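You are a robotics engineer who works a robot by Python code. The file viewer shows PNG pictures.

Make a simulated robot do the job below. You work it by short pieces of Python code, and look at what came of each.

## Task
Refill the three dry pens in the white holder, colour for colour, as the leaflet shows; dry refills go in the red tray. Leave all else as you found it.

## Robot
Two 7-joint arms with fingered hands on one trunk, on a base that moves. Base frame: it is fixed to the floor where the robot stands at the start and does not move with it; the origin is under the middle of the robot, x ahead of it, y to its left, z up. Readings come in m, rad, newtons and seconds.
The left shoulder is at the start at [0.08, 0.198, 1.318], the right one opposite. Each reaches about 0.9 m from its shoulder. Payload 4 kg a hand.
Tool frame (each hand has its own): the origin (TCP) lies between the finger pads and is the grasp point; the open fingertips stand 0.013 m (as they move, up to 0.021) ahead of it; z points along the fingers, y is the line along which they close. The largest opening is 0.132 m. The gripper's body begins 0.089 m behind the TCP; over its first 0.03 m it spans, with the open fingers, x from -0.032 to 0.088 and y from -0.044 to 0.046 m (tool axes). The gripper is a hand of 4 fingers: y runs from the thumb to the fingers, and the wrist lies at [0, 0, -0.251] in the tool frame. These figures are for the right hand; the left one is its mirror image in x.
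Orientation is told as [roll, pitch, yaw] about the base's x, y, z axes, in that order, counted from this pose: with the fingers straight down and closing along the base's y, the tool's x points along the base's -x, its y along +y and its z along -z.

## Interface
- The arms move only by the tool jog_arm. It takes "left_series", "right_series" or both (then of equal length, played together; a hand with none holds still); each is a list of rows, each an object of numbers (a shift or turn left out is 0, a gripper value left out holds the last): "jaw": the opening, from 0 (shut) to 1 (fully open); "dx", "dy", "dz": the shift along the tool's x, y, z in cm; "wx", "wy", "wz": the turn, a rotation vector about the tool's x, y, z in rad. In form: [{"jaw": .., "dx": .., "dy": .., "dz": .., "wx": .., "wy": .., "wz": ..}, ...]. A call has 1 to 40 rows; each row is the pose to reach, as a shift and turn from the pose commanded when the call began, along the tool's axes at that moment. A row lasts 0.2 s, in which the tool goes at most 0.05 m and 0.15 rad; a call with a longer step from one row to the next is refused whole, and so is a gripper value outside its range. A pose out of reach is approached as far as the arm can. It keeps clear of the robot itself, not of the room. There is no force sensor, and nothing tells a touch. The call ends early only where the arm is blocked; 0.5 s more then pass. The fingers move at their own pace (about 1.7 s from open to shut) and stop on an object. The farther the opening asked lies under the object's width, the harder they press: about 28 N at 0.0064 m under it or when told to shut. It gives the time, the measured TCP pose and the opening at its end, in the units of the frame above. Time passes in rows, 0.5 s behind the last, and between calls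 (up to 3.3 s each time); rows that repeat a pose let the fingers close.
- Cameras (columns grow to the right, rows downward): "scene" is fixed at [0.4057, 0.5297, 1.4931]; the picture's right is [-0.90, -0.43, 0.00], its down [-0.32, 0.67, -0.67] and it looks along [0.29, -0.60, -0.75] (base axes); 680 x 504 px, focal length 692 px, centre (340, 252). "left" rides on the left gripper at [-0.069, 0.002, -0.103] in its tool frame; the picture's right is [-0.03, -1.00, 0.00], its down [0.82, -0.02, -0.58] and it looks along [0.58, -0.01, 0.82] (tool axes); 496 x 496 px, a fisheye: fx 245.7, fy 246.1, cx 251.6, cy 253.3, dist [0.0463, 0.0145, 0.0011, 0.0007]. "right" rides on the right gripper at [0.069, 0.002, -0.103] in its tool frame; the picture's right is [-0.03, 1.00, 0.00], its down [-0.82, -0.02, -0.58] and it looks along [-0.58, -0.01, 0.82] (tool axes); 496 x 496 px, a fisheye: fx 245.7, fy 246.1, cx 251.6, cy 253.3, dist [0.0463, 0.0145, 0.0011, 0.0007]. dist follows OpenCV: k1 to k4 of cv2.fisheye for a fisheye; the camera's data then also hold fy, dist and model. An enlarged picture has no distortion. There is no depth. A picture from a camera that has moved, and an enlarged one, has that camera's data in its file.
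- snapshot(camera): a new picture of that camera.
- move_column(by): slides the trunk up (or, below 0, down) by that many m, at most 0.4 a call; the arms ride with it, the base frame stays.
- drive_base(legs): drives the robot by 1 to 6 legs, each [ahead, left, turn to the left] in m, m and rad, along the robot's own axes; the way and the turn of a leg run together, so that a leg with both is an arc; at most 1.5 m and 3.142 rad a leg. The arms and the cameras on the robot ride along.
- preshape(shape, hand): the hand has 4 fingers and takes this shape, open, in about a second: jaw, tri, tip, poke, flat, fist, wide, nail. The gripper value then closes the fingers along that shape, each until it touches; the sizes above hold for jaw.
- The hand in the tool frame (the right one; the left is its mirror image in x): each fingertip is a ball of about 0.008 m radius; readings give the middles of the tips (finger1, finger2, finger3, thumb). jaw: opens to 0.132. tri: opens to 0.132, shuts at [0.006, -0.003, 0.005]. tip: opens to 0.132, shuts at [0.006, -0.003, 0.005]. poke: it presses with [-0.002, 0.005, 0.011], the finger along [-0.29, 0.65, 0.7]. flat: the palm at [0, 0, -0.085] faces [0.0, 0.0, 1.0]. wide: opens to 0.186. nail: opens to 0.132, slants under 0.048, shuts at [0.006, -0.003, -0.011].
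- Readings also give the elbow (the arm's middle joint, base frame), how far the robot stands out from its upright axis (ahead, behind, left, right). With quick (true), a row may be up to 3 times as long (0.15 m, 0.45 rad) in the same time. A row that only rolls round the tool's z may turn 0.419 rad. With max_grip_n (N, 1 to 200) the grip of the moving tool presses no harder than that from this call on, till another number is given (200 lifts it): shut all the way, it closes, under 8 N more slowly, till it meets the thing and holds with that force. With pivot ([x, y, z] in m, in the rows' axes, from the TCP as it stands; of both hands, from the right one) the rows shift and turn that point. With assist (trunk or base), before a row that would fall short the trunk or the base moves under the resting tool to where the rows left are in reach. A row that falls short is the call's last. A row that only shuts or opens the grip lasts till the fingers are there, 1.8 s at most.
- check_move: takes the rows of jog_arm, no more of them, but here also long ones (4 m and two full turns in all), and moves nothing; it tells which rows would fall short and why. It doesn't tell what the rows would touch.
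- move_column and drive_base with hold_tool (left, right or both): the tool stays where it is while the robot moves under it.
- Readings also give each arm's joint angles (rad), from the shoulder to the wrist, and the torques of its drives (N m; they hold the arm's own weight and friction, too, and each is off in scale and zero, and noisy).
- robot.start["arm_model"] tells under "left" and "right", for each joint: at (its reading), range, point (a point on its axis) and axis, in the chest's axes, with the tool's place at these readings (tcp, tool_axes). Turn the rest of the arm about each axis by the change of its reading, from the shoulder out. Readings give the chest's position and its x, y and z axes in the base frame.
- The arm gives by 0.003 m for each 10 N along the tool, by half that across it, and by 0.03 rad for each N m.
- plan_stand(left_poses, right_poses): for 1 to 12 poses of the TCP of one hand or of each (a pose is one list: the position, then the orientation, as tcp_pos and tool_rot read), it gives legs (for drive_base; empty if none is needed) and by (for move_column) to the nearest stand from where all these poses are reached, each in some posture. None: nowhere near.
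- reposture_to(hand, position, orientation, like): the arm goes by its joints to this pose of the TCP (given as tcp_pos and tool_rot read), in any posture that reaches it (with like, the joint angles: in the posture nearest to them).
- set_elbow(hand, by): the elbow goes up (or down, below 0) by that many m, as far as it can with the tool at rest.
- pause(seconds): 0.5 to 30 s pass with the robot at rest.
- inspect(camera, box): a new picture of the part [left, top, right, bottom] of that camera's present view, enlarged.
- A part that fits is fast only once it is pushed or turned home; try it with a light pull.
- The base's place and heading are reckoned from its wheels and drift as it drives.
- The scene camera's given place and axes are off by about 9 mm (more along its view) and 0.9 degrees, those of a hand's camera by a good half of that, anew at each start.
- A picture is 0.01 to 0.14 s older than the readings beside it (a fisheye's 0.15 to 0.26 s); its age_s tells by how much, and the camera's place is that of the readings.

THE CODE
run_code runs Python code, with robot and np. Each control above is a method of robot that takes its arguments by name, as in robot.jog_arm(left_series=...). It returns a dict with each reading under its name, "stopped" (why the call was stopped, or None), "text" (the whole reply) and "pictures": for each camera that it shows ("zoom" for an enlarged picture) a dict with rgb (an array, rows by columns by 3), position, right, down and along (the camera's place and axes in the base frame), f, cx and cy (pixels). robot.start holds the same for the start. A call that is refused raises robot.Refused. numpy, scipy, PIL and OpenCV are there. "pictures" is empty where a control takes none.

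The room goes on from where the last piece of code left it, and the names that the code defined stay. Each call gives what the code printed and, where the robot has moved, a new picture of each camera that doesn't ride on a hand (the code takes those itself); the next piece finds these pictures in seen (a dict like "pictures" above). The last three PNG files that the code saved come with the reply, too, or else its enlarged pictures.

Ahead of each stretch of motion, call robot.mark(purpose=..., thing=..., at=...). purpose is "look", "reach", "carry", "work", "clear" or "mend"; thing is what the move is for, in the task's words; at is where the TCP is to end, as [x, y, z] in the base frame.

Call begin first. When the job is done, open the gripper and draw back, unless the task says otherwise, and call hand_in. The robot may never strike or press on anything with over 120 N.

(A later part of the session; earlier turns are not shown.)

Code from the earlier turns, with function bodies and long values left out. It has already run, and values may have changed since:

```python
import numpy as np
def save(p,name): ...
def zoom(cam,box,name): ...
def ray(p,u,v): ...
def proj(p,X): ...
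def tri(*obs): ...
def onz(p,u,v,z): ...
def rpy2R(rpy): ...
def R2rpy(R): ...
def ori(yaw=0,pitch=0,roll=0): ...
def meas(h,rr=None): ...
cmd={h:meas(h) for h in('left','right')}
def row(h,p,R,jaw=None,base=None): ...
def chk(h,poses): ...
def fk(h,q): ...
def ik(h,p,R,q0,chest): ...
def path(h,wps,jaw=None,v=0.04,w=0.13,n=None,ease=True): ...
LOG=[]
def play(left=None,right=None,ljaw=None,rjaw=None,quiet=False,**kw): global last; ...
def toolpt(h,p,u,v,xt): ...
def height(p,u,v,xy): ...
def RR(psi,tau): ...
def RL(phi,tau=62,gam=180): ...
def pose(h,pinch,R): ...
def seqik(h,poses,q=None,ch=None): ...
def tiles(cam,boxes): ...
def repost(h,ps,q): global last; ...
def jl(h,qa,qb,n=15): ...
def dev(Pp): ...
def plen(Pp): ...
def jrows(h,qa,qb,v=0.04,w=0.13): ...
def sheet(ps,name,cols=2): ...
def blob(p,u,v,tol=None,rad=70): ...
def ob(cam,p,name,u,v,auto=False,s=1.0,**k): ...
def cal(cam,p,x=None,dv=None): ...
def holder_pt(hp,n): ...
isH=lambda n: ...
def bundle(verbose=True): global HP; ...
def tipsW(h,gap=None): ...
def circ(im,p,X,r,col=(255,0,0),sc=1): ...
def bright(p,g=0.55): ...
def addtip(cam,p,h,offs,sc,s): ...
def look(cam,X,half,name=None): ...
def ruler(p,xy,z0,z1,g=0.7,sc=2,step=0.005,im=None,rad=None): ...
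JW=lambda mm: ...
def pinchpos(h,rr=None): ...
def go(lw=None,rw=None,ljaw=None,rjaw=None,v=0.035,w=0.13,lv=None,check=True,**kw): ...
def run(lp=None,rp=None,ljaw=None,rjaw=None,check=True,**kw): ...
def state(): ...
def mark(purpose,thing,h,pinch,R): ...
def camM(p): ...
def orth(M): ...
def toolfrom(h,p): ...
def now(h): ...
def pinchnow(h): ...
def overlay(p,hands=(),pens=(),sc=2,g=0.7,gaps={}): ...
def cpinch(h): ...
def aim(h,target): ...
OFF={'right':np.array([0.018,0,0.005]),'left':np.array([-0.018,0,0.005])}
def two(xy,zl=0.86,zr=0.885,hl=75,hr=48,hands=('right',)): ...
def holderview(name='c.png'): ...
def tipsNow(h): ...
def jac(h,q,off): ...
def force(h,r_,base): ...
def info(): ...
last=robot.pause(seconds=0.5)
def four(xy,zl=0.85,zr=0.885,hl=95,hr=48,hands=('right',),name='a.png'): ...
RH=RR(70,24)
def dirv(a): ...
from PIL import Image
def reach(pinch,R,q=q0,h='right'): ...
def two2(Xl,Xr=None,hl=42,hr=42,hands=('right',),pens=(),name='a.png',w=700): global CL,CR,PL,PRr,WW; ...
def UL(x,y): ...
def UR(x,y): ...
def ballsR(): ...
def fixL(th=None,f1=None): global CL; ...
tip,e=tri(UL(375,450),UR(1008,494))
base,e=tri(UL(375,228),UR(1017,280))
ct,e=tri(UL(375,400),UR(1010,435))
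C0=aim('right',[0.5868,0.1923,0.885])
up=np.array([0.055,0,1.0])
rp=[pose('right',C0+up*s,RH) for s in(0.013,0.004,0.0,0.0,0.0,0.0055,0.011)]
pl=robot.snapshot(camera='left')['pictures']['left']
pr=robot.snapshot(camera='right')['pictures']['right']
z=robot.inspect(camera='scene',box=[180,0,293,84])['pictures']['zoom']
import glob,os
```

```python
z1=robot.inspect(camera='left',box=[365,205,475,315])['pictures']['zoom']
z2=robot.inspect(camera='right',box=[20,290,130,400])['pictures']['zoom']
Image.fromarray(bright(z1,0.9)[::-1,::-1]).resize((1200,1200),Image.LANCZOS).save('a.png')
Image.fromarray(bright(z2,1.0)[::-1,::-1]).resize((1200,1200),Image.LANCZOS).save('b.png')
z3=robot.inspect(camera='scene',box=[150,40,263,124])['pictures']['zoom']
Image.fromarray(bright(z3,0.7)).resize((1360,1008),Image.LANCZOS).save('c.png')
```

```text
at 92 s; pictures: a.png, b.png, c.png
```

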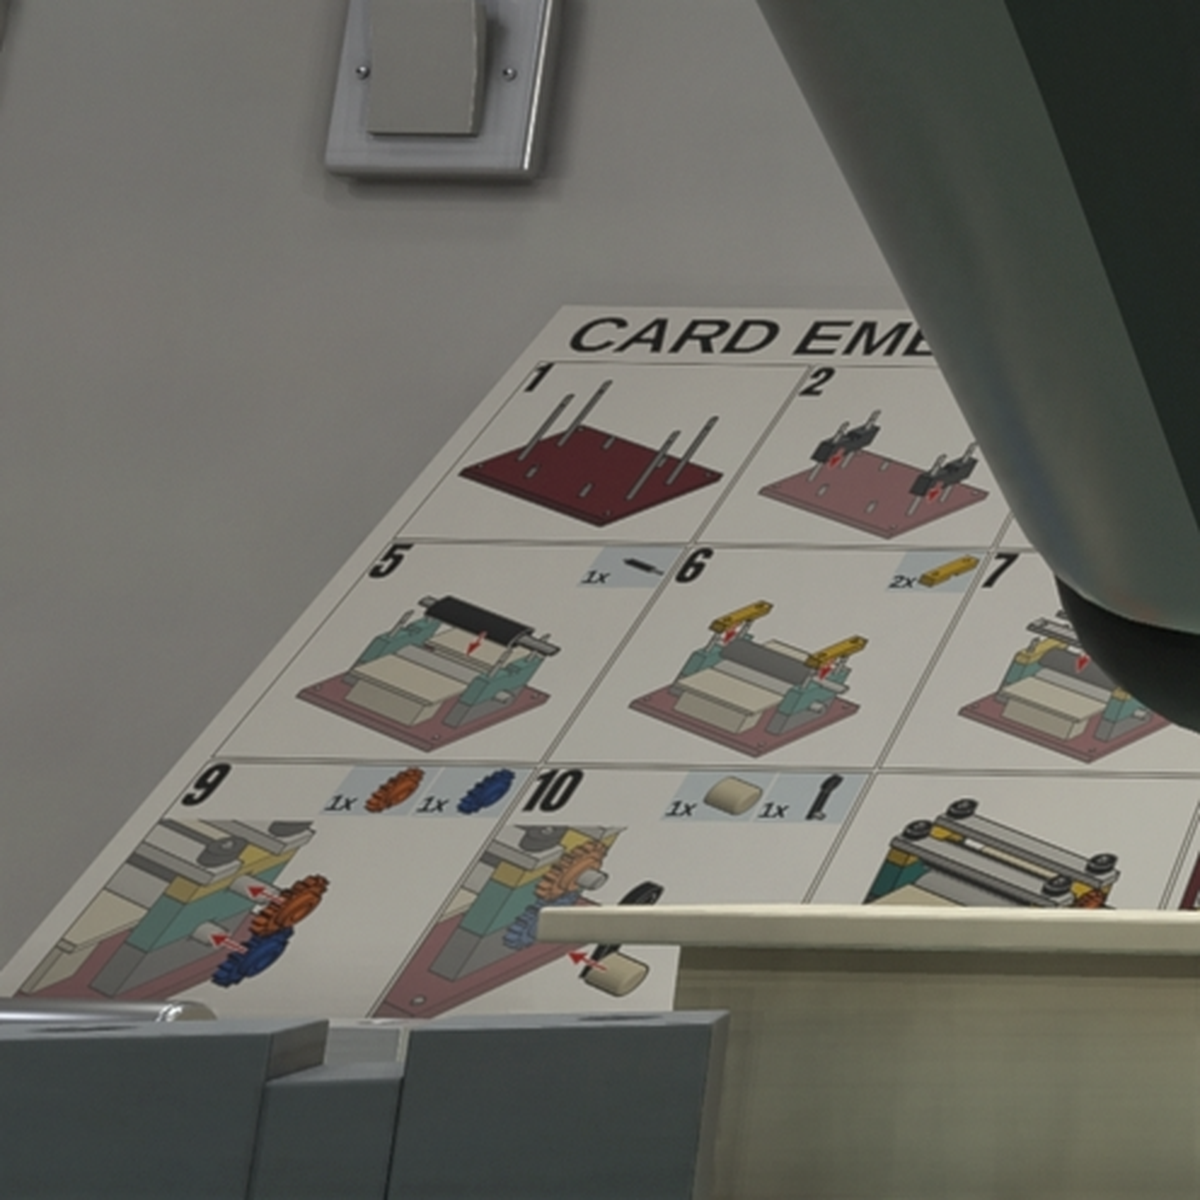

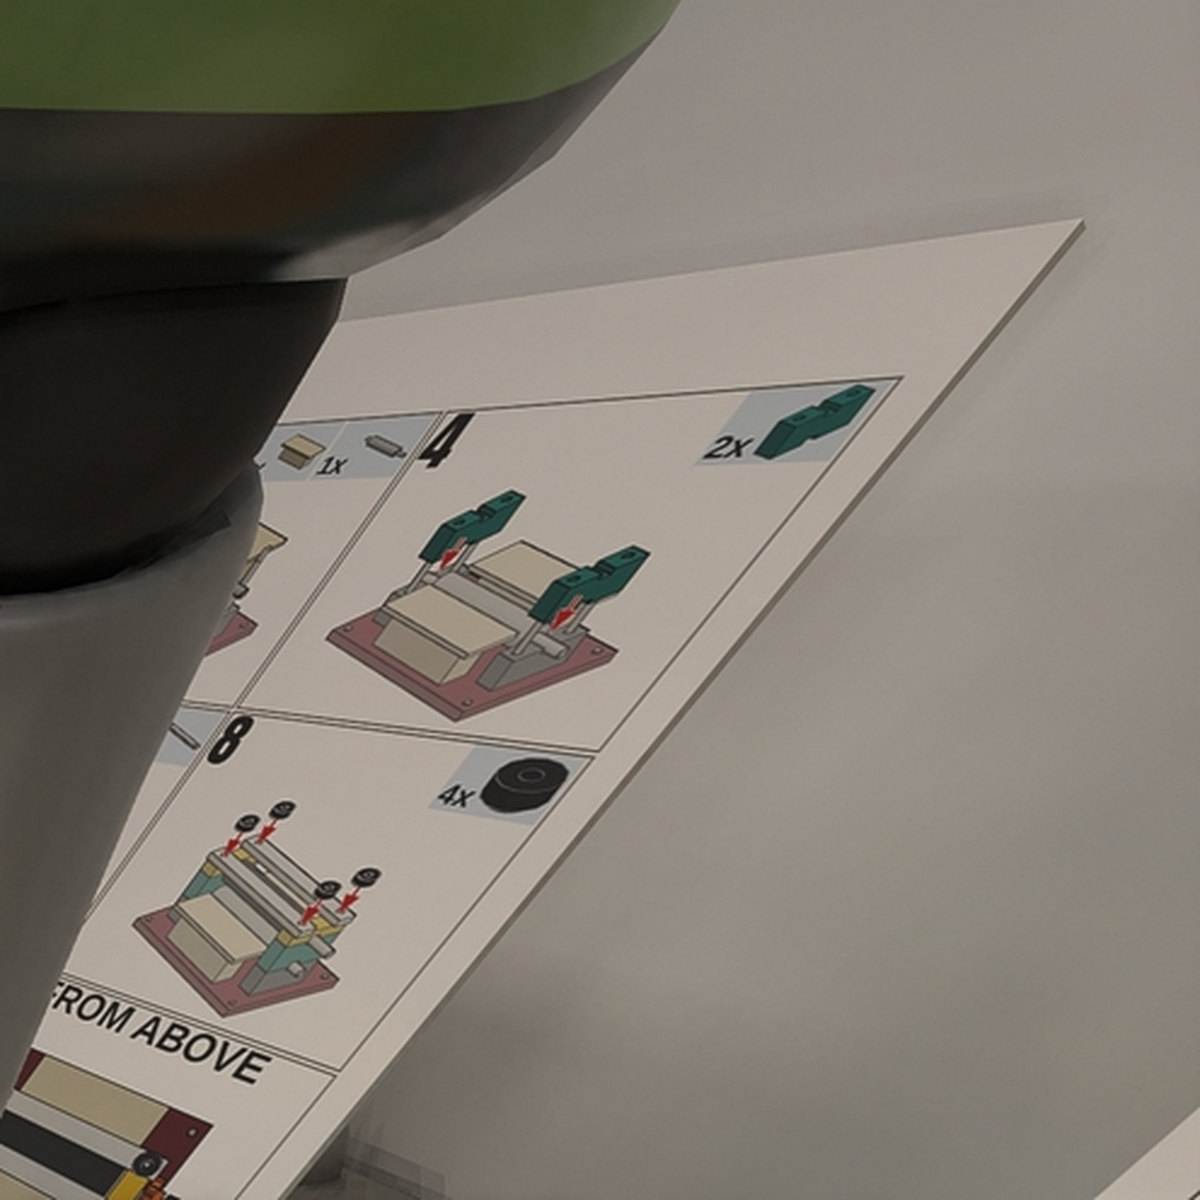

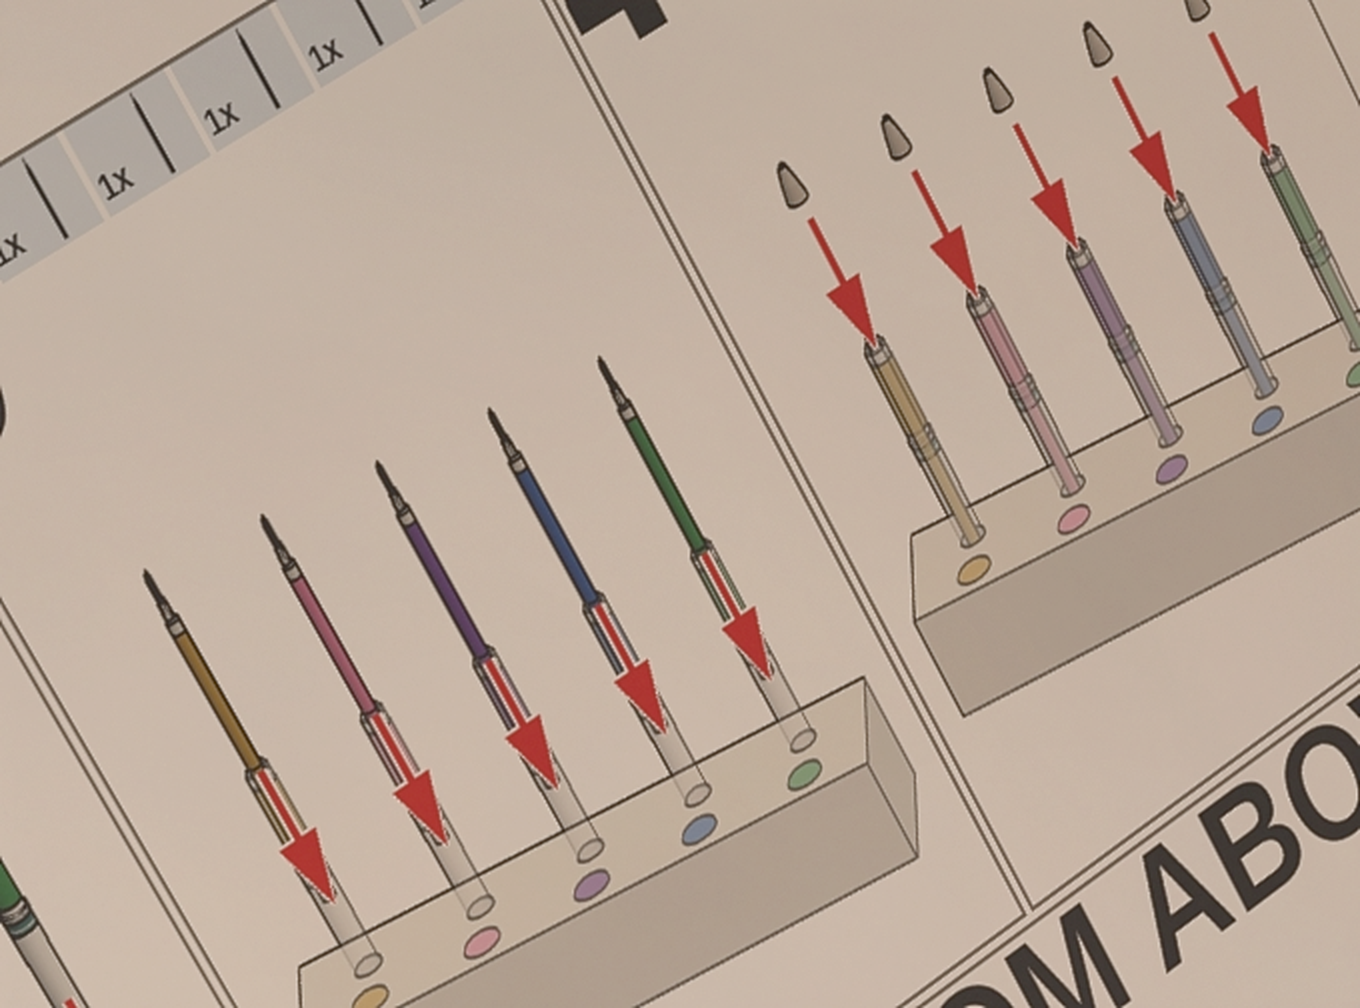

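```python
C0=C0+np.array([-0.0005,-0.0012,0.0])
mark('mend','orange pen cone: grip anew','right',C0,RH)
rp=[cmd['right']]+[pose('right',C0+up*s,RH) for s in(0.005,0.0)]
run(None,rp,rjaw=JW(15))
info()
two2([0.586,0.193,0.885],hl=42,hr=52)
```

```text
left t 93.5 pinch [0.5545 0.1938 0.8143] err [-5.9 -1.4  0.9] [-0.    -0.004 -0.   ] gap 0.0 tips y [0.0058, 0.0067, -0.0064, -0.0058]
right t 93.5 pinch [0.5884 0.1915 0.8862] err [ 1.2 -0.2  1.6] [-0.004  0.003 -0.004] gap 0.0159 tips y [0.0161, 0.0146, -0.0147, -0.0144]
tips [ 5.8  6.3  6.7  4.7 -6.4  5.6 -5.8  4.5] [ 16.1   4.8  14.6   4.8 -14.7   5.  -14.4   4.5]
F L [ 5.9 -0.1 -0.8] R [-0.2 -0.5  0.6]
[0.5539 0.195  0.8148] [0.5898 0.1906 0.8855]
at 93 s; pictures: scene, a.png
```

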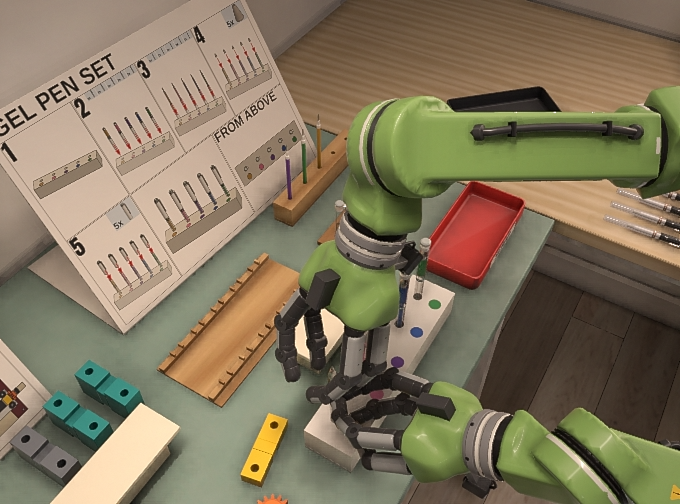

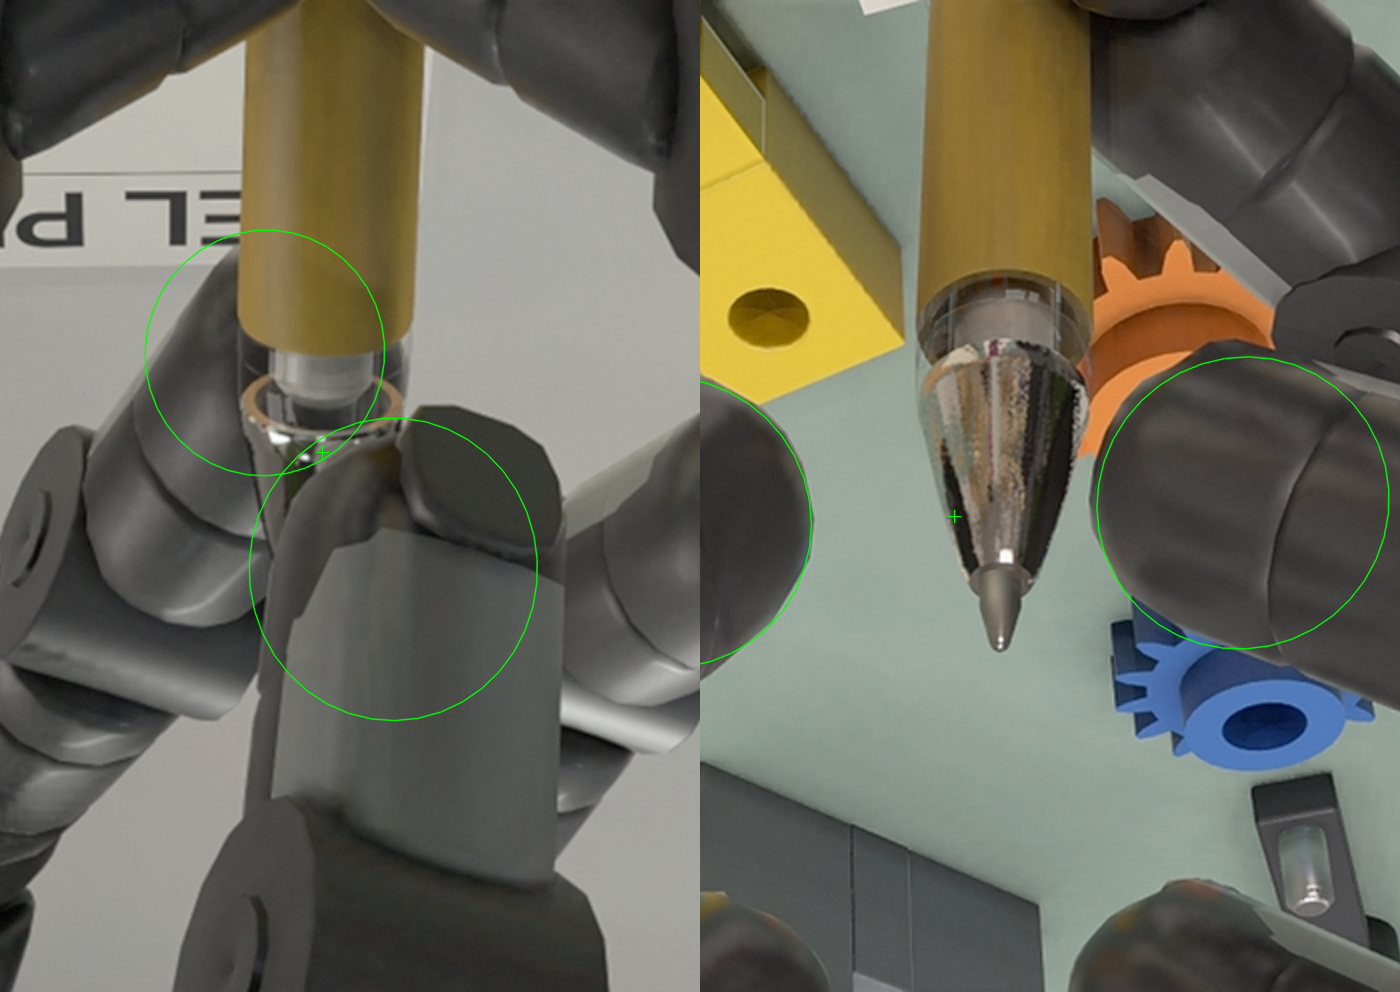

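```python
CL=cal('left',PL);CL['position']=CL['position']+np.array([0,-0.0012,0])
base,e=tri(UL(322,403),UR(1004,402));print('base',base,e)
t,R=now('right');print('pinch',t+R@OFF['right'],cpinch('right'))
o,d=ray(*UR(1002,580));print(onz(*UR(1002,580),base[2]+0.013),onz(*UR(1000,648),base[2]+0.0172))
```

```text
base [0.5859 0.1894 0.8802] [0.0006, 0.0006]
pinch [0.5898 0.1906 0.8855] [0.5872 0.1917 0.8845]
[0.5864 0.1876 0.8932] [0.5868 0.1877 0.8974]
at 93 s; pictures: none, as the robot has not moved
```

```python
C1=cpinch('right')+np.array([-0.0035,-0.0017,-0.0008])
mark('reach','orange pen cone','right',C1,RH)
BR=np.array(last['right_joint torques'])
rp=[pose('right',C1,RH)]*3
run(None,rp,rjaw=[JW(15),JW(15),0],max_grip_n=3)
info()
two2([0.586,0.19,0.885],hl=42,hr=45,hands=())
```

```text
left t 95.2 pinch [0.5545 0.1938 0.8144] err [-5.9 -1.4  1. ] [-0.    -0.004 -0.   ] gap 0.0 tips y [0.0058, 0.0067, -0.0064, -0.0058]
right t 95.2 pinch [0.5838 0.19   0.8832] err [ 0.1  0.  -0.6] [-0.004  0.003 -0.004] gap 0.003 tips y [0.0099, 0.0058, -0.0068, -0.0101]
tips [ 5.8  6.3  6.7  4.7 -6.4  5.6 -5.8  4.5] [  9.9   5.2   5.8   5.4  -6.8   4.5 -10.1   4.6]
F L [ 7.7  0.  -2. ] R [ 0.2 -0.2 -0.7]
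[0.5539 0.195  0.8148] [0.5843 0.19   0.8841]
at 95 s; pictures: scene, a.png
```

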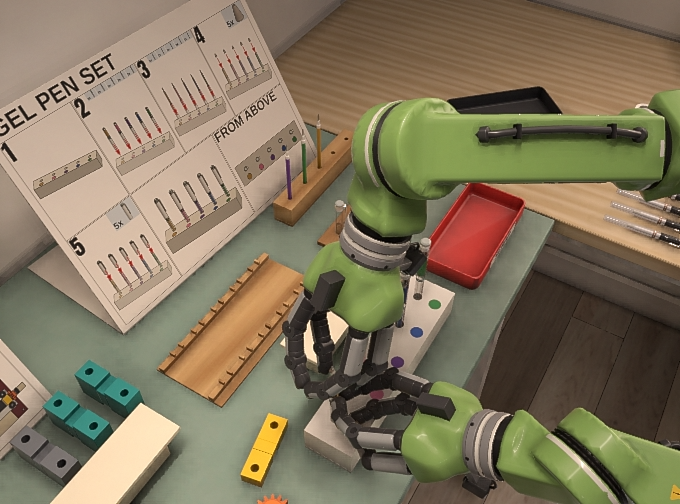

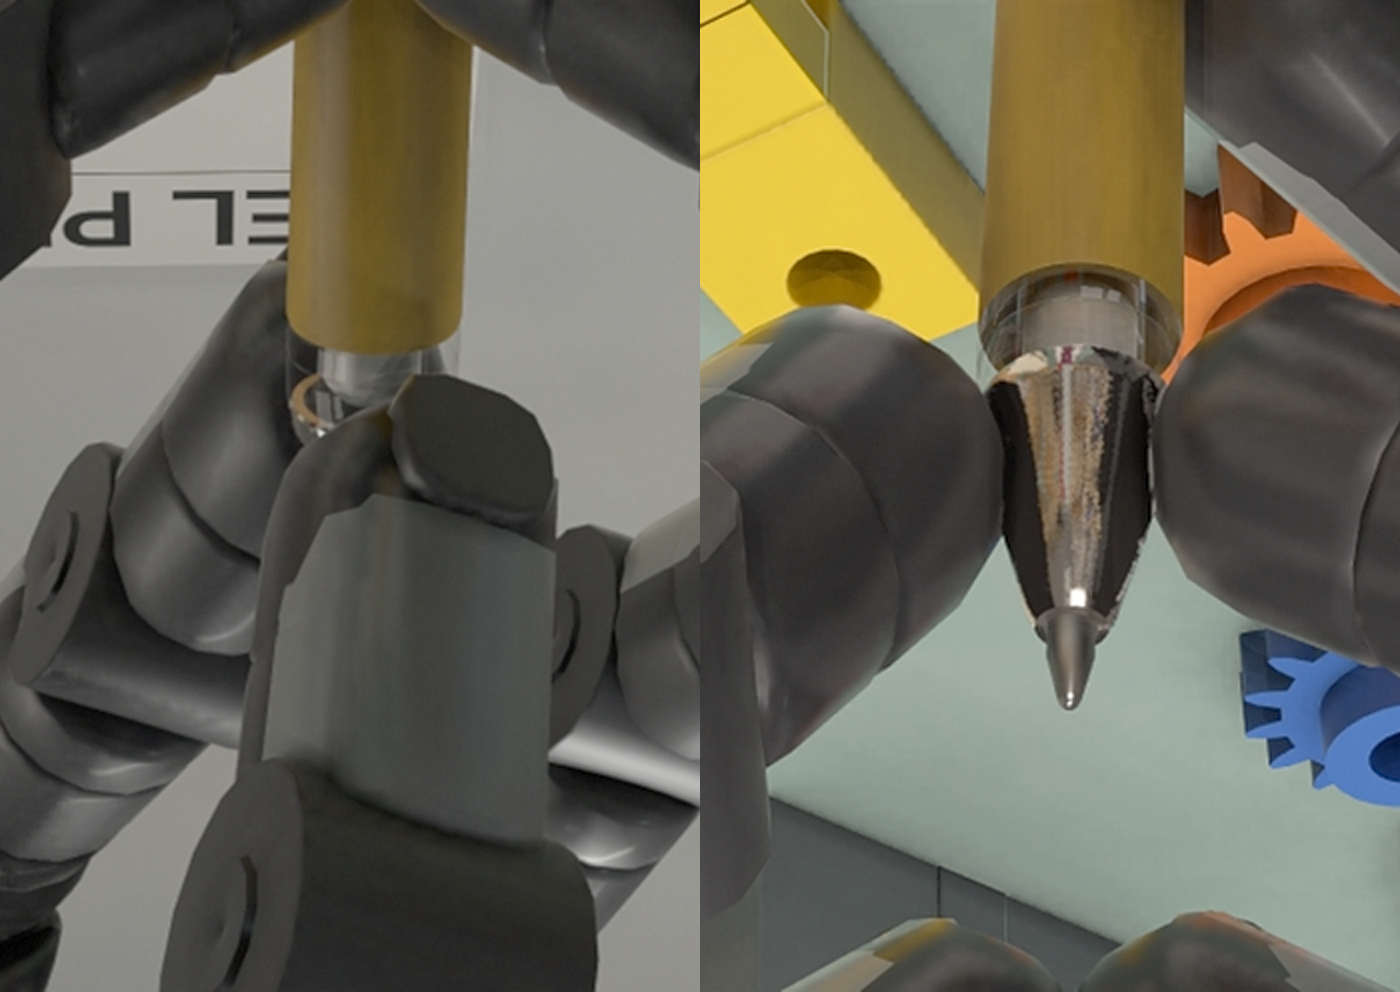

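```python
mark('work','orange pen cone: pull it off','right',C1+up*0.010,RH)
up2=np.array([0.055,-0.04,1.0])
run(None,[pose('right',C1+up2*0.010,RH)],rjaw=0,max_grip_n=4)
info()
two2([0.586,0.19,0.887],hl=42,hr=45,hands=())
```

```text
left t 95.8 pinch [0.5545 0.194  0.8144] err [-5.9 -1.2  1. ] [-0.    -0.004 -0.   ] gap 0.0 tips y [0.0058, 0.0067, -0.0068, -0.0058]
right t 95.8 pinch [0.5842 0.189  0.8952] err [-0.  -0.6  1.4] [-0.004  0.004 -0.005] gap 0.0018 tips y [0.0079, 0.006, -0.0061, -0.0069]
tips [ 5.8  6.3  6.7  4.7 -6.8  4.5 -5.8  4.5] [ 7.9  4.7  6.   4.1 -6.1  4.9 -6.9  3.3]
F L [ 5.1  0.  -0.2] R [ 1.   0.6 -0.4]
[0.5539 0.1952 0.8148] [0.584  0.19   0.8946]
at 96 s; pictures: scene, a.png
```

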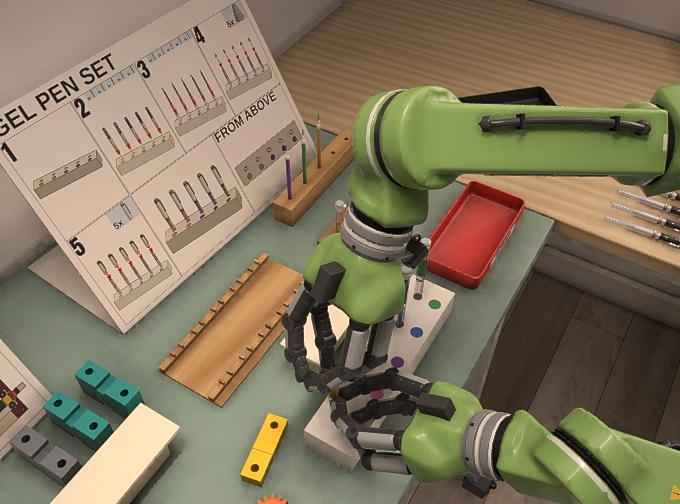

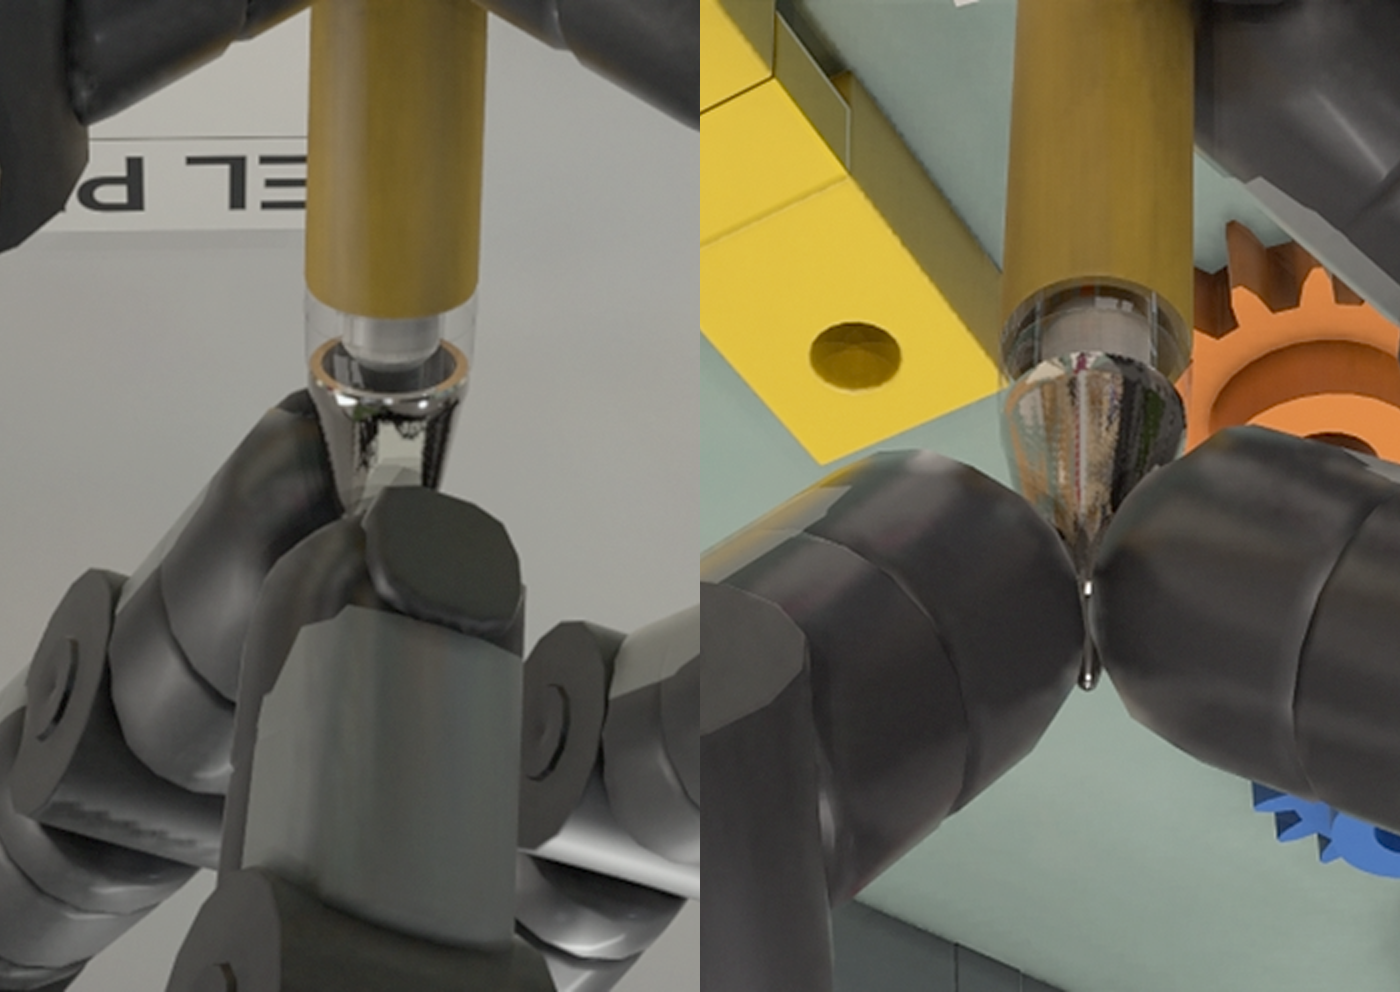

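```python
for i,r in enumerate(LOG):
    if 'left_fingertips' not in r: continue
    l=np.array(r['left_fingertips'])*1000;q=np.array(r['right_fingertips'])*1000
    print(i,r['time'],'L',np.round(r['left_tcp_pos'],3),l[:,1].round(1),r['left_finger_gap'],'| R',np.round(r['right_tcp_pos'],4),q[:,1].round(1),q[[0,3],0].round(1),q[[0,3],2].round(1),r['right_finger_gap'])
print(last['text'])
```

```text
0 3.4 L [0.37  0.113 0.922] [ 27.   27.1 -26.9 -35.9] 0.0455 | R [ 0.3738 -0.1219  0.9776] [ 27.1  27.5 -26.7 -36.1] [17.6 17.7] [6.5 4.9] 0.0459
1 6.7 L [0.481 0.198 0.908] [ 24.7  23.5 -23.9 -23.9] 0.0326 | R [ 0.3734 -0.1221  0.9773] [ 24.3  24.7 -24.6 -26.1] [18.1 18.1] [5.6 4.4] 0.0323
2 9.7 L [0.515 0.225 0.883] [ 24.7  23.5 -23.9 -23.9] 0.0329 | R [ 0.3736 -0.1221  0.9771] [ 24.3  24.7 -24.6 -26.1] [18.1 18.1] [5.6 4.4] 0.0323
3 15.5 L [0.515 0.225 0.883] [ 24.7  23.5 -23.9 -23.9] 0.0329 | R [ 0.5816 -0.1153  1.1161] [ 21.4  21.2 -20.8 -21.5] [17.2 18. ] [5.6 5.1] 0.0263
4 19.3 L [0.515 0.225 0.883] [ 24.7  23.5 -23.9 -23.9] 0.0329 | R [0.5635 0.0401 1.0011] [ 21.4  21.2 -20.8 -21.5] [17.2 18. ] [5.6 5.1] 0.0263
5 22.1 L [0.585 0.194 0.832] [ 18.3  18.9 -18.9 -18.7] 0.0223 | R [0.5825 0.1964 0.9379] [ 18.8  19.1 -19.8 -18.9] [18.6 18. ] [5.3 5.4] 0.0217
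6 23.9 L [0.582 0.193 0.833] [  9.2   4.8  -4.7 -10. ] 0.0113 | R [0.5774 0.202  0.8989] [ 17.4  16.7 -16.3 -17.5] [18.3 17.5] [5.4 5.6] 0.0172
7 26.7 L [0.592 0.192 0.833] [ 3.9  7.2 -6.3 -7.3] 0.0022 | R [0.579  0.205  0.8948] [ 17.4  16.7 -16.3 -17.5] [18.3 17.5] [5.4 5.6] 0.0175
8 28.3 L [0.589 0.191 0.832] [ 15.3  15.4 -14.8 -15.1] 0.0132 | R [0.5803 0.2048 0.8958] [ 15.9  16.7 -16.3 -17.5] [18.  17.5] [5.3 5.6] 0.0175
9 30.2 L [0.585 0.191 0.831] [ 11.1   6.4  -5.8 -10.4] 0.0077 | R [0.5803 0.2048 0.8958] [ 16.8  16.7 -16.3 -17.5] [17.2 17.5] [4.8 5.6] 0.0175
10 32.1 L [0.585 0.191 0.831] [ 12.4   8.1  -7.8 -12.9] 0.0085 | R [0.5798 0.2023 0.896 ] [ 12.    6.2  -6.2 -11.1] [18.4 18.2] [4.2 4. ] 0.0106
11 33.6 L [0.584 0.191 0.831] [ 13.    8.3 -10.6 -12.9] 0.0086 | R [0.5807 0.2001 0.8963] [ 14.1   9.   -8.8 -13.5] [17.4 17.6] [5.7 5.3] 0.0123
12 34.5 L [0.584 0.191 0.831] [ 11.9   8.4  -8.8 -12.9] 0.0069 | R [0.5818 0.2031 0.8967] [ 14.3   9.   -8.8 -13.7] [18.3 18.3] [3.5 3.9] 0.0148
13 36.2 L [0.584 0.191 0.831] [ 12.1   8.8  -8.8 -12.1] 0.0051 | R [0.5814 0.2017 0.8979] [ 12.8   7.1  -6.2 -12. ] [18.8 18.3] [4.3 3.5] 0.0103
14 37.9 L [0.584 0.191 0.831] [ 12.1  10.1 -10.2 -12.2] 0.0067 | R [0.5803 0.2025 0.9105] [ 13.2   7.   -6.5 -11.9] [18.3 18.5] [4.6 5.4] 0.0087
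15 39.6 L [0.594 0.194 0.837] [ 2.4  3.7 -4.7 -4.4] 0.0034 | R [0.5798 0.2032 0.9172] [10.2  5.7 -4.7 -5.1] [18.  19.6] [4.1 2.2] 0.0058
16 40.5 L [0.593 0.192 0.833] [ 1.3  4.5 -6.  -4.5] 0.0001 | R [0.5828 0.2044 0.923 ] [10.2  5.7 -4.7 -5.7] [18.  18.2] [4.1 1.7] 0.0059
17 43.2 L [0.584 0.193 0.832] [ 16.2  16.4 -15.4 -16.8] 0.0169 | R [0.5802 0.1967 0.9235] [ 4.5  4.4 -4.5 -3.6] [18.6 17.9] [4.6 3.7] 0.0
18 44.8 L [0.584 0.193 0.832] [ 11.2   9.4 -10.6 -12.7] 0.0133 | R [0.576  0.1988 0.9203] [ 19.8  18.5 -19.1 -19.1] [18.  17.6] [5.2 4.5] 0.0221
19 46.3 L [0.584 0.193 0.832] [ 13.   13.3 -12.  -13.3] 0.0116 | R [0.5773 0.2016 0.8975] [ 16.2  16.9 -15.7 -15.8] [18.2 18. ] [5.  4.8] 0.0164
20 48.5 L [0.584 0.192 0.832] [ 12.    7.5  -6.8 -12. ] 0.012 | R [0.5773 0.2044 0.9239] [  1.1  12.8 -12.3 -14.7] [18.  17.3] [-1.6  4.9] 0.0122
21 50.6 L [0.585 0.194 0.831] [ 12.    8.6  -7.5 -12. ] 0.0147 | R [0.5776 0.2035 0.8953] [ 16.   16.  -16.3 -15.8] [18.5 17.7] [4.4 5.1] 0.0169
22 52.6 L [0.586 0.192 0.832] [  9.6   4.   -6.5 -10.5] 0.0053 | R [0.5776 0.204  0.8956] [  9.6   3.8  -5.7 -12.5] [17.9 17.5] [3.9 4. ] 0.007
23 53.2 L [0.593 0.191 0.833] [ 4.   4.  -4.8 -8.8] 0.004 | R [0.5785 0.2008 0.9222] [ 4.2  3.8 -5.7 -4.4] [18.4 19.4] [1.6 0.6] 0.0048
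24 53.7 L [0.592 0.193 0.833] [ 3.8  4.  -4.8 -8. ] 0.0033 | R [0.5785 0.2032 0.926 ] [ 6.3  4.2 -5.7 -4.8] [18.3 18.9] [3.  2.2] 0.0029
25 55.4 L [0.594 0.192 0.832] [ 0.8  4.  -4.8 -6.6] 0.0 | R [0.5773 0.2035 0.8978] [ 20.2  19.  -19.9 -19.9] [17.9 19.1] [4.8 5.3] 0.0226
26 57.9 L [0.585 0.192 0.832] [ 13.8  14.3 -14.1 -14.6] 0.013 | R [0.5801 0.2044 0.8994] [ 14.9  15.6 -15.6 -16.7] [18.8 19.1] [5.6 5.4] 0.0175
27 59.6 L [0.585 0.191 0.833] [11.1  4.6 -4.7 -8.9] 0.0025 | R [0.5799 0.2053 0.8991] [11.2  4.3 -6.8 -9.5] [18.2 18.1] [4.7 3.8] 0.0042
28 60.6 L [0.584 0.192 0.833] [ 9.8  5.3 -5.2 -9.2] 0.0014 | R [0.5836 0.1972 0.9266] [ 4.1  4.3 -6.8 -5.1] [18.1 17.7] [3.2 2.9] 0.0022
29 62.6 L [0.583 0.193 0.833] [ 14.2  14.  -14.2 -15.4] 0.0122 | R [0.5799 0.2033 0.9011] [ 14.9  16.7 -15.2 -16.4] [17.7 18.4] [5.  4.9] 0.0169
30 64.3 L [0.583 0.193 0.833] [ 14.2  14.  -14.2 -15.4] 0.0122 | R [0.5788 0.2036 0.9082] [ 13.8   6.1  -7.5 -11.1] [17.7 18.7] [4.7 4.8] 0.0035
31 65.8 L [0.583 0.193 0.832] [ 14.9  14.  -14.2 -15.4] 0.0129 | R [0.5797 0.2084 0.8833] [ 4.6  5.1 -5.6 -7.6] [17.9 18.2] [5.2 3.8] 0.0002
32 69.0 L [0.518 0.197 0.84 ] [ 16.9  16.8 -16.8 -17.1] 0.0172 | R [0.5782 0.1848 0.8887] [ 19.3  18.6 -18.7 -20. ] [18.5 18.8] [6.5 5.4] 0.0209
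33 71.4 L [0.518 0.197 0.84 ] [ 16.9  16.8 -16.8 -17.1] 0.017 | R [0.5781 0.193  0.8621] [ 6.3  5.5 -5.9 -5. ] [18.1 19.5] [5.8 5.6] 0.0
34 73.0 L [0.52  0.196 0.84 ] [ 16.9  16.8 -16.8 -17.1] 0.017 | R [0.5823 0.2016 0.8656] [ 4.7  3.8 -5.  -0.8] [17.6 20.3] [5.5 3.7] 0.0
35 73.9 L [0.518 0.195 0.84 ] [ 16.9  16.8 -16.8 -17.1] 0.017 | R [0.5806 0.2049 0.8757] [ 5.8  3.8 -5.   0.2] [18.4 21.4] [6.3 3.4] 0.0
36 76.2 L [0.52  0.196 0.839] [ 16.9  16.8 -16.8 -17.1] 0.017 | R [0.5841 0.2092 0.9002] [ 16.1  14.6 -13.5 -16.6] [17.7 18.8] [4.8 5. ] 0.016
37 76.7 L [0.52  0.196 0.839] [ 16.9  16.8 -16.8 -17.1] 0.017 | R [0.5851 0.2058 0.9004] [ 17.2  15.9 -15.6 -16.6] [16.7 18.8] [6.7 5. ] 0.0172
38 78.9 L [0.52  0.196 0.839] [ 16.9  16.8 -16.8 -17.1] 0.017 | R [0.5875 0.2108 0.9211] [ 14.6   7.   -6.6 -13.3] [18.  18.2] [4.2 4.7] 0.007
39 82.8 L [0.52  0.196 0.839] [ 16.9  16.8 -16.8 -17.1] 0.017 | R [ 0.7285 -0.081   0.8586] [ 14.6   7.   -6.6 -12.3] [18.  18.4] [4.2 4.6] 0.0065
40 84.1 L [0.52  0.196 0.839] [ 16.9  16.8 -16.8 -17.1] 0.017 | R [ 0.7288 -0.0797  0.8236] [ 14.6   7.   -6.6 -12.3] [18.  18.4] [4.2 4.6] 0.0065
41 85.4 L [0.52  0.196 0.84 ] [ 16.9  16.8 -16.8 -17.1] 0.017 | R [ 0.73   -0.0796  0.824 ] [ 19.6  18.3 -17.9 -18.3] [18.1 17.9] [5.1 5.6] 0.021
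42 88.8 L [0.558 0.195 0.832] [ 5.8  5.7 -6.6 -5.8] 0.0 | R [0.5883 0.2056 0.9213] [ 18.2  16.8 -17.8 -17.2] [17.9 18.2] [4.6 5.7] 0.0193
43 91.2 L [0.559 0.193 0.831] [ 5.8  6.7 -6.4 -5.8] 0.0 | R [0.5939 0.2075 0.9086] [ 5.8  5.  -5.7 -0.9] [18.  17.3] [1.7 1.8] 0.0
44 93.5 L [0.558 0.194 0.833] [ 5.8  6.7 -6.4 -5.8] 0.0 | R [0.5934 0.2051 0.898 ] [ 16.1  14.6 -14.7 -14.4] [17.6 18.1] [4.8 4.5] 0.0159
45 95.2 L [0.558 0.194 0.833] [ 5.8  6.7 -6.4 -5.8] 0.0 | R [0.5888 0.2036 0.895 ] [  9.9   5.8  -6.8 -10.1] [18.2 17.6] [5.2 4.6] 0.003
46 95.8 L [0.558 0.194 0.833] [ 5.8  6.7 -6.8 -5.8] 0.0 | R [0.5892 0.2026 0.907 ] [ 7.9  6.  -6.1 -6.9] [17.5 18.3] [4.7 3.3] 0.0018
time: 95.8
left_tcp_pos: [0.5585, 0.1937, 0.8327]
left_tool_rot: [0.0, 1.086, 3.059]
left_finger_gap: 0.0
left_shape: tip
left_fingertips: [[-0.0182, 0.0058, 0.0063], [0.0186, 0.0067, 0.0047], [0.0184, -0.0068, 0.0045], [-0.0191, -0.0058, 0.0045]]
left_joint angles: [0.054, -0.545, 0.585, 1.473, 0.419, -0.518, -1.765]
left_joint torques: [-0.63, 6.06, 14.26, 10.9, 0.19, 1.45, -0.09]
left_elbow: [0.0357, 0.1962, 1.0043]
right_tcp_pos: [0.5892, 0.2026, 0.907]
right_tool_rot: [0.003, -0.414, 1.216]
right_finger_gap: 0.0018
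right_shape: tri
right_fingertips: [[0.0175, 0.0079, 0.0047], [-0.0181, 0.006, 0.0041], [-0.0179, -0.0061, 0.0049], [0.0183, -0.0069, 0.0033]]
right_joint angles: [-0.569, 0.55, 0.63, 0.497, 0.733, -1.609, -1.754]
right_joint torques: [-0.24, 20.73, 13.39, 7.17, 0.23, 0.44, -0.09]
right_elbow: [0.2959, -0.0588, 1.141]
right joints allow a turn about the tool's z of: [4.887, -1.222]
trunk travel left (down, up): [-0.723, 0.117]
robot x, y, heading: [0.0005, -0.0003, -0.001]
stands out: [0.641, 0.275, 0.275, 0.29]
chest position: [-0.0003, 0.0016, 1.3126]
chest axes: [[1.0, 0.0001, 0.0003], [-0.0001, 1.0, -0.0009], [-0.0003, 0.0009, 1.0]]
at 96 s; pictures: none, as the robot has not moved
```

```python
C2=C1+np.array([0.0005,0,-0.001])
mark('mend','orange pen cone: grip anew, lower','right',C2,RH)
run(None,[cmd['right'],pose('right',C2+up*0.003,RH),pose('right',C2,RH)],rjaw=JW(13))
info()
two2([0.586,0.19,0.885],hl=42,hr=45)
```

```text
left t 97.6 pinch [0.5545 0.194  0.8144] err [-5.9 -1.2  1. ] [-0.    -0.004 -0.   ] gap 0.0 tips y [0.0058, 0.0067, -0.0068, -0.0058]
right t 97.6 pinch [0.5848 0.1892 0.8835] err [ 0.6 -0.8  0.7] [-0.004  0.003 -0.004] gap 0.0127 tips y [0.0158, 0.0144, -0.0136, -0.014]
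tips [ 5.8  6.3  6.7  4.7 -6.8  4.5 -5.8  4.5] [ 15.8   4.4  14.4   4.8 -13.6   4.4 -14.    5.2]
F L [ 5.7 -0.1 -0.7] R [ 0.6  0.4 -0.3]
[0.5539 0.1952 0.8149] [0.5857 0.1904 0.8833]
at 98 s; pictures: scene, a.png
```

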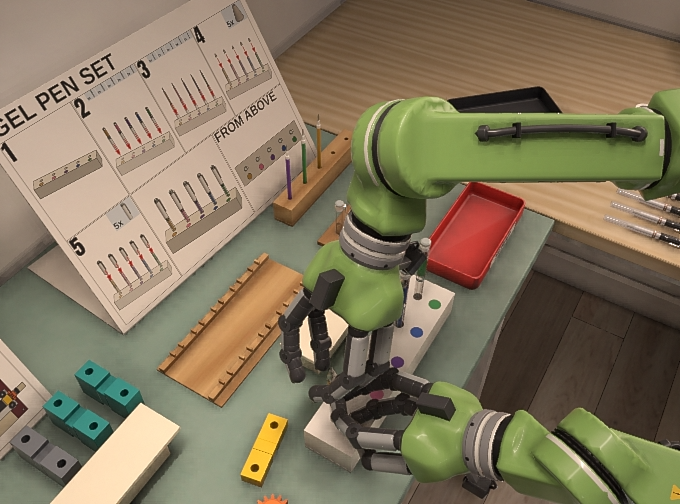

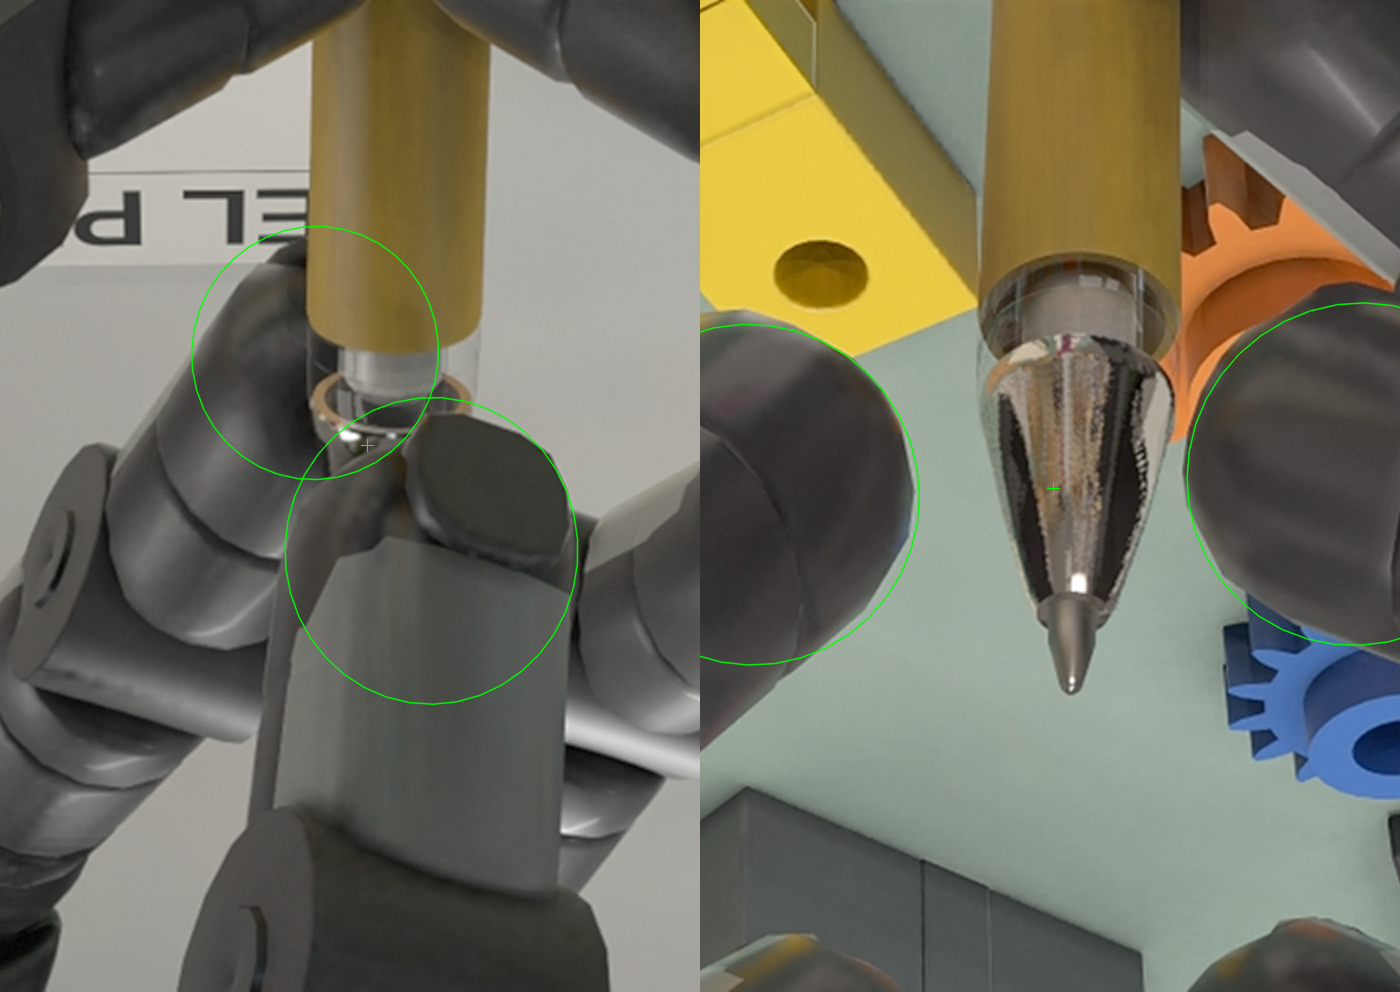

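```python
C3=C2+np.array([-0.0007,0.0015,-0.0005])
mark('work','orange pen cone: pull it off','right',C3+up*0.015,RH)
rp=[pose('right',C3,RH)]*3+[pose('right',C3+up*0.015,RH)]
run(None,rp,rjaw=[JW(13),JW(13),0,0],max_grip_n=14)
info()
two2([0.586,0.19,0.887],hl=42,hr=45,hands=())
```

```text
left t 99.2 pinch [0.5545 0.1943 0.8144] err [-5.9 -0.9  1. ] [-0.    -0.004 -0.   ] gap 0.0 tips y [0.0058, 0.0065, -0.0068, -0.0058]
right t 99.2 pinch [0.5844 0.1907 0.8969] err [ 0.1 -0.8 -0.4] [-0.004  0.003 -0.004] gap 0.0008 tips y [0.0055, 0.005, -0.0063, -0.0026]
tips [ 5.8  6.3  6.5  5.3 -6.8  4.5 -5.8  4.5] [ 5.5  3.4  5.   3.4 -6.3  3.9 -2.6  3.6]
F L [ 5.8 -1.8 -0.8] R [ 2.9  2.  -4.2]
[0.5552 0.195  0.814 ] [0.5858 0.1909 0.8995]
at 99 s; pictures: scene, a.png
```

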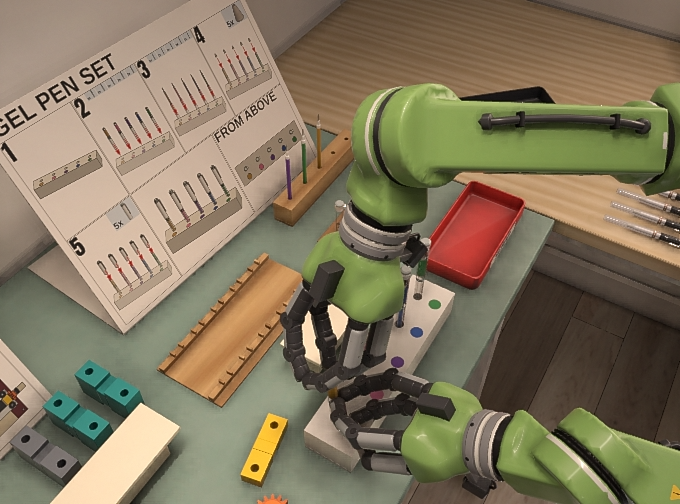

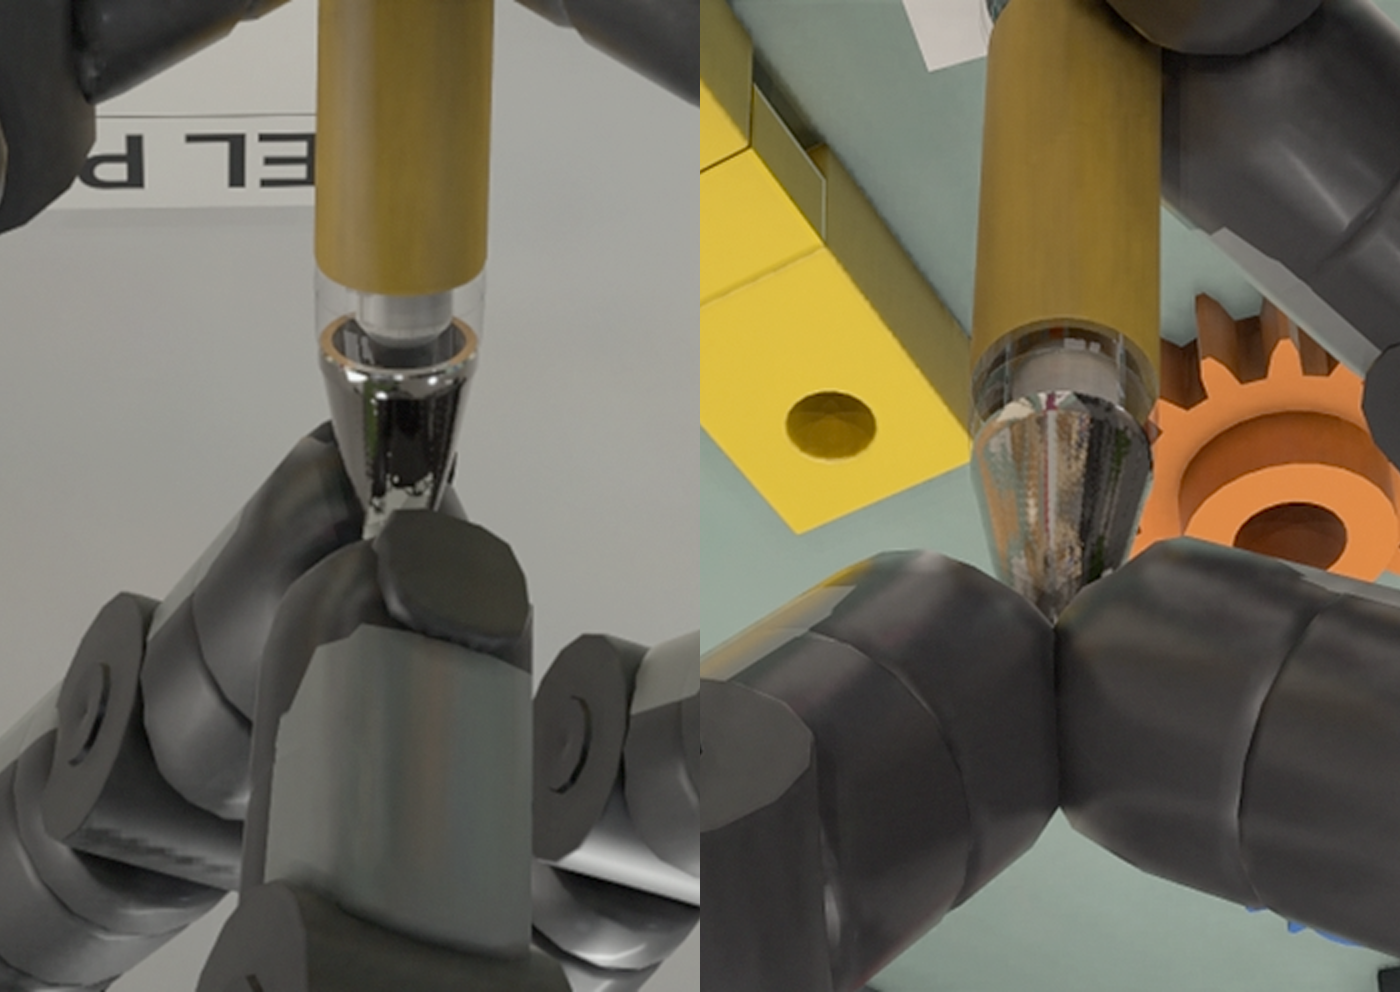

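```python
base0=look('left',[0.586,0.19,0.879],20)
Image.fromarray(bright(base0,0.7)).resize((992,992),Image.LANCZOS).save('a.png')
z1=robot.inspect(camera='right',box=[275,275,355,355])['pictures']['zoom']
z2=robot.inspect(camera='right',box=[355,345,435,425])['pictures']['zoom']
Image.fromarray(np.hstack([bright(z1,0.8),bright(z2,0.8)])).resize((1984,992),Image.LANCZOS).save('b.png')
z3=robot.inspect(camera='scene',box=[540,90,680,250])['pictures']['zoom']
Image.fromarray(bright(z3,0.8)).resize((z3['rgb'].shape[1]*2,z3['rgb'].shape[0]*2),Image.LANCZOS).save('c.png')
```

```text
at 99 s; pictures: a.png, b.png, c.png
```

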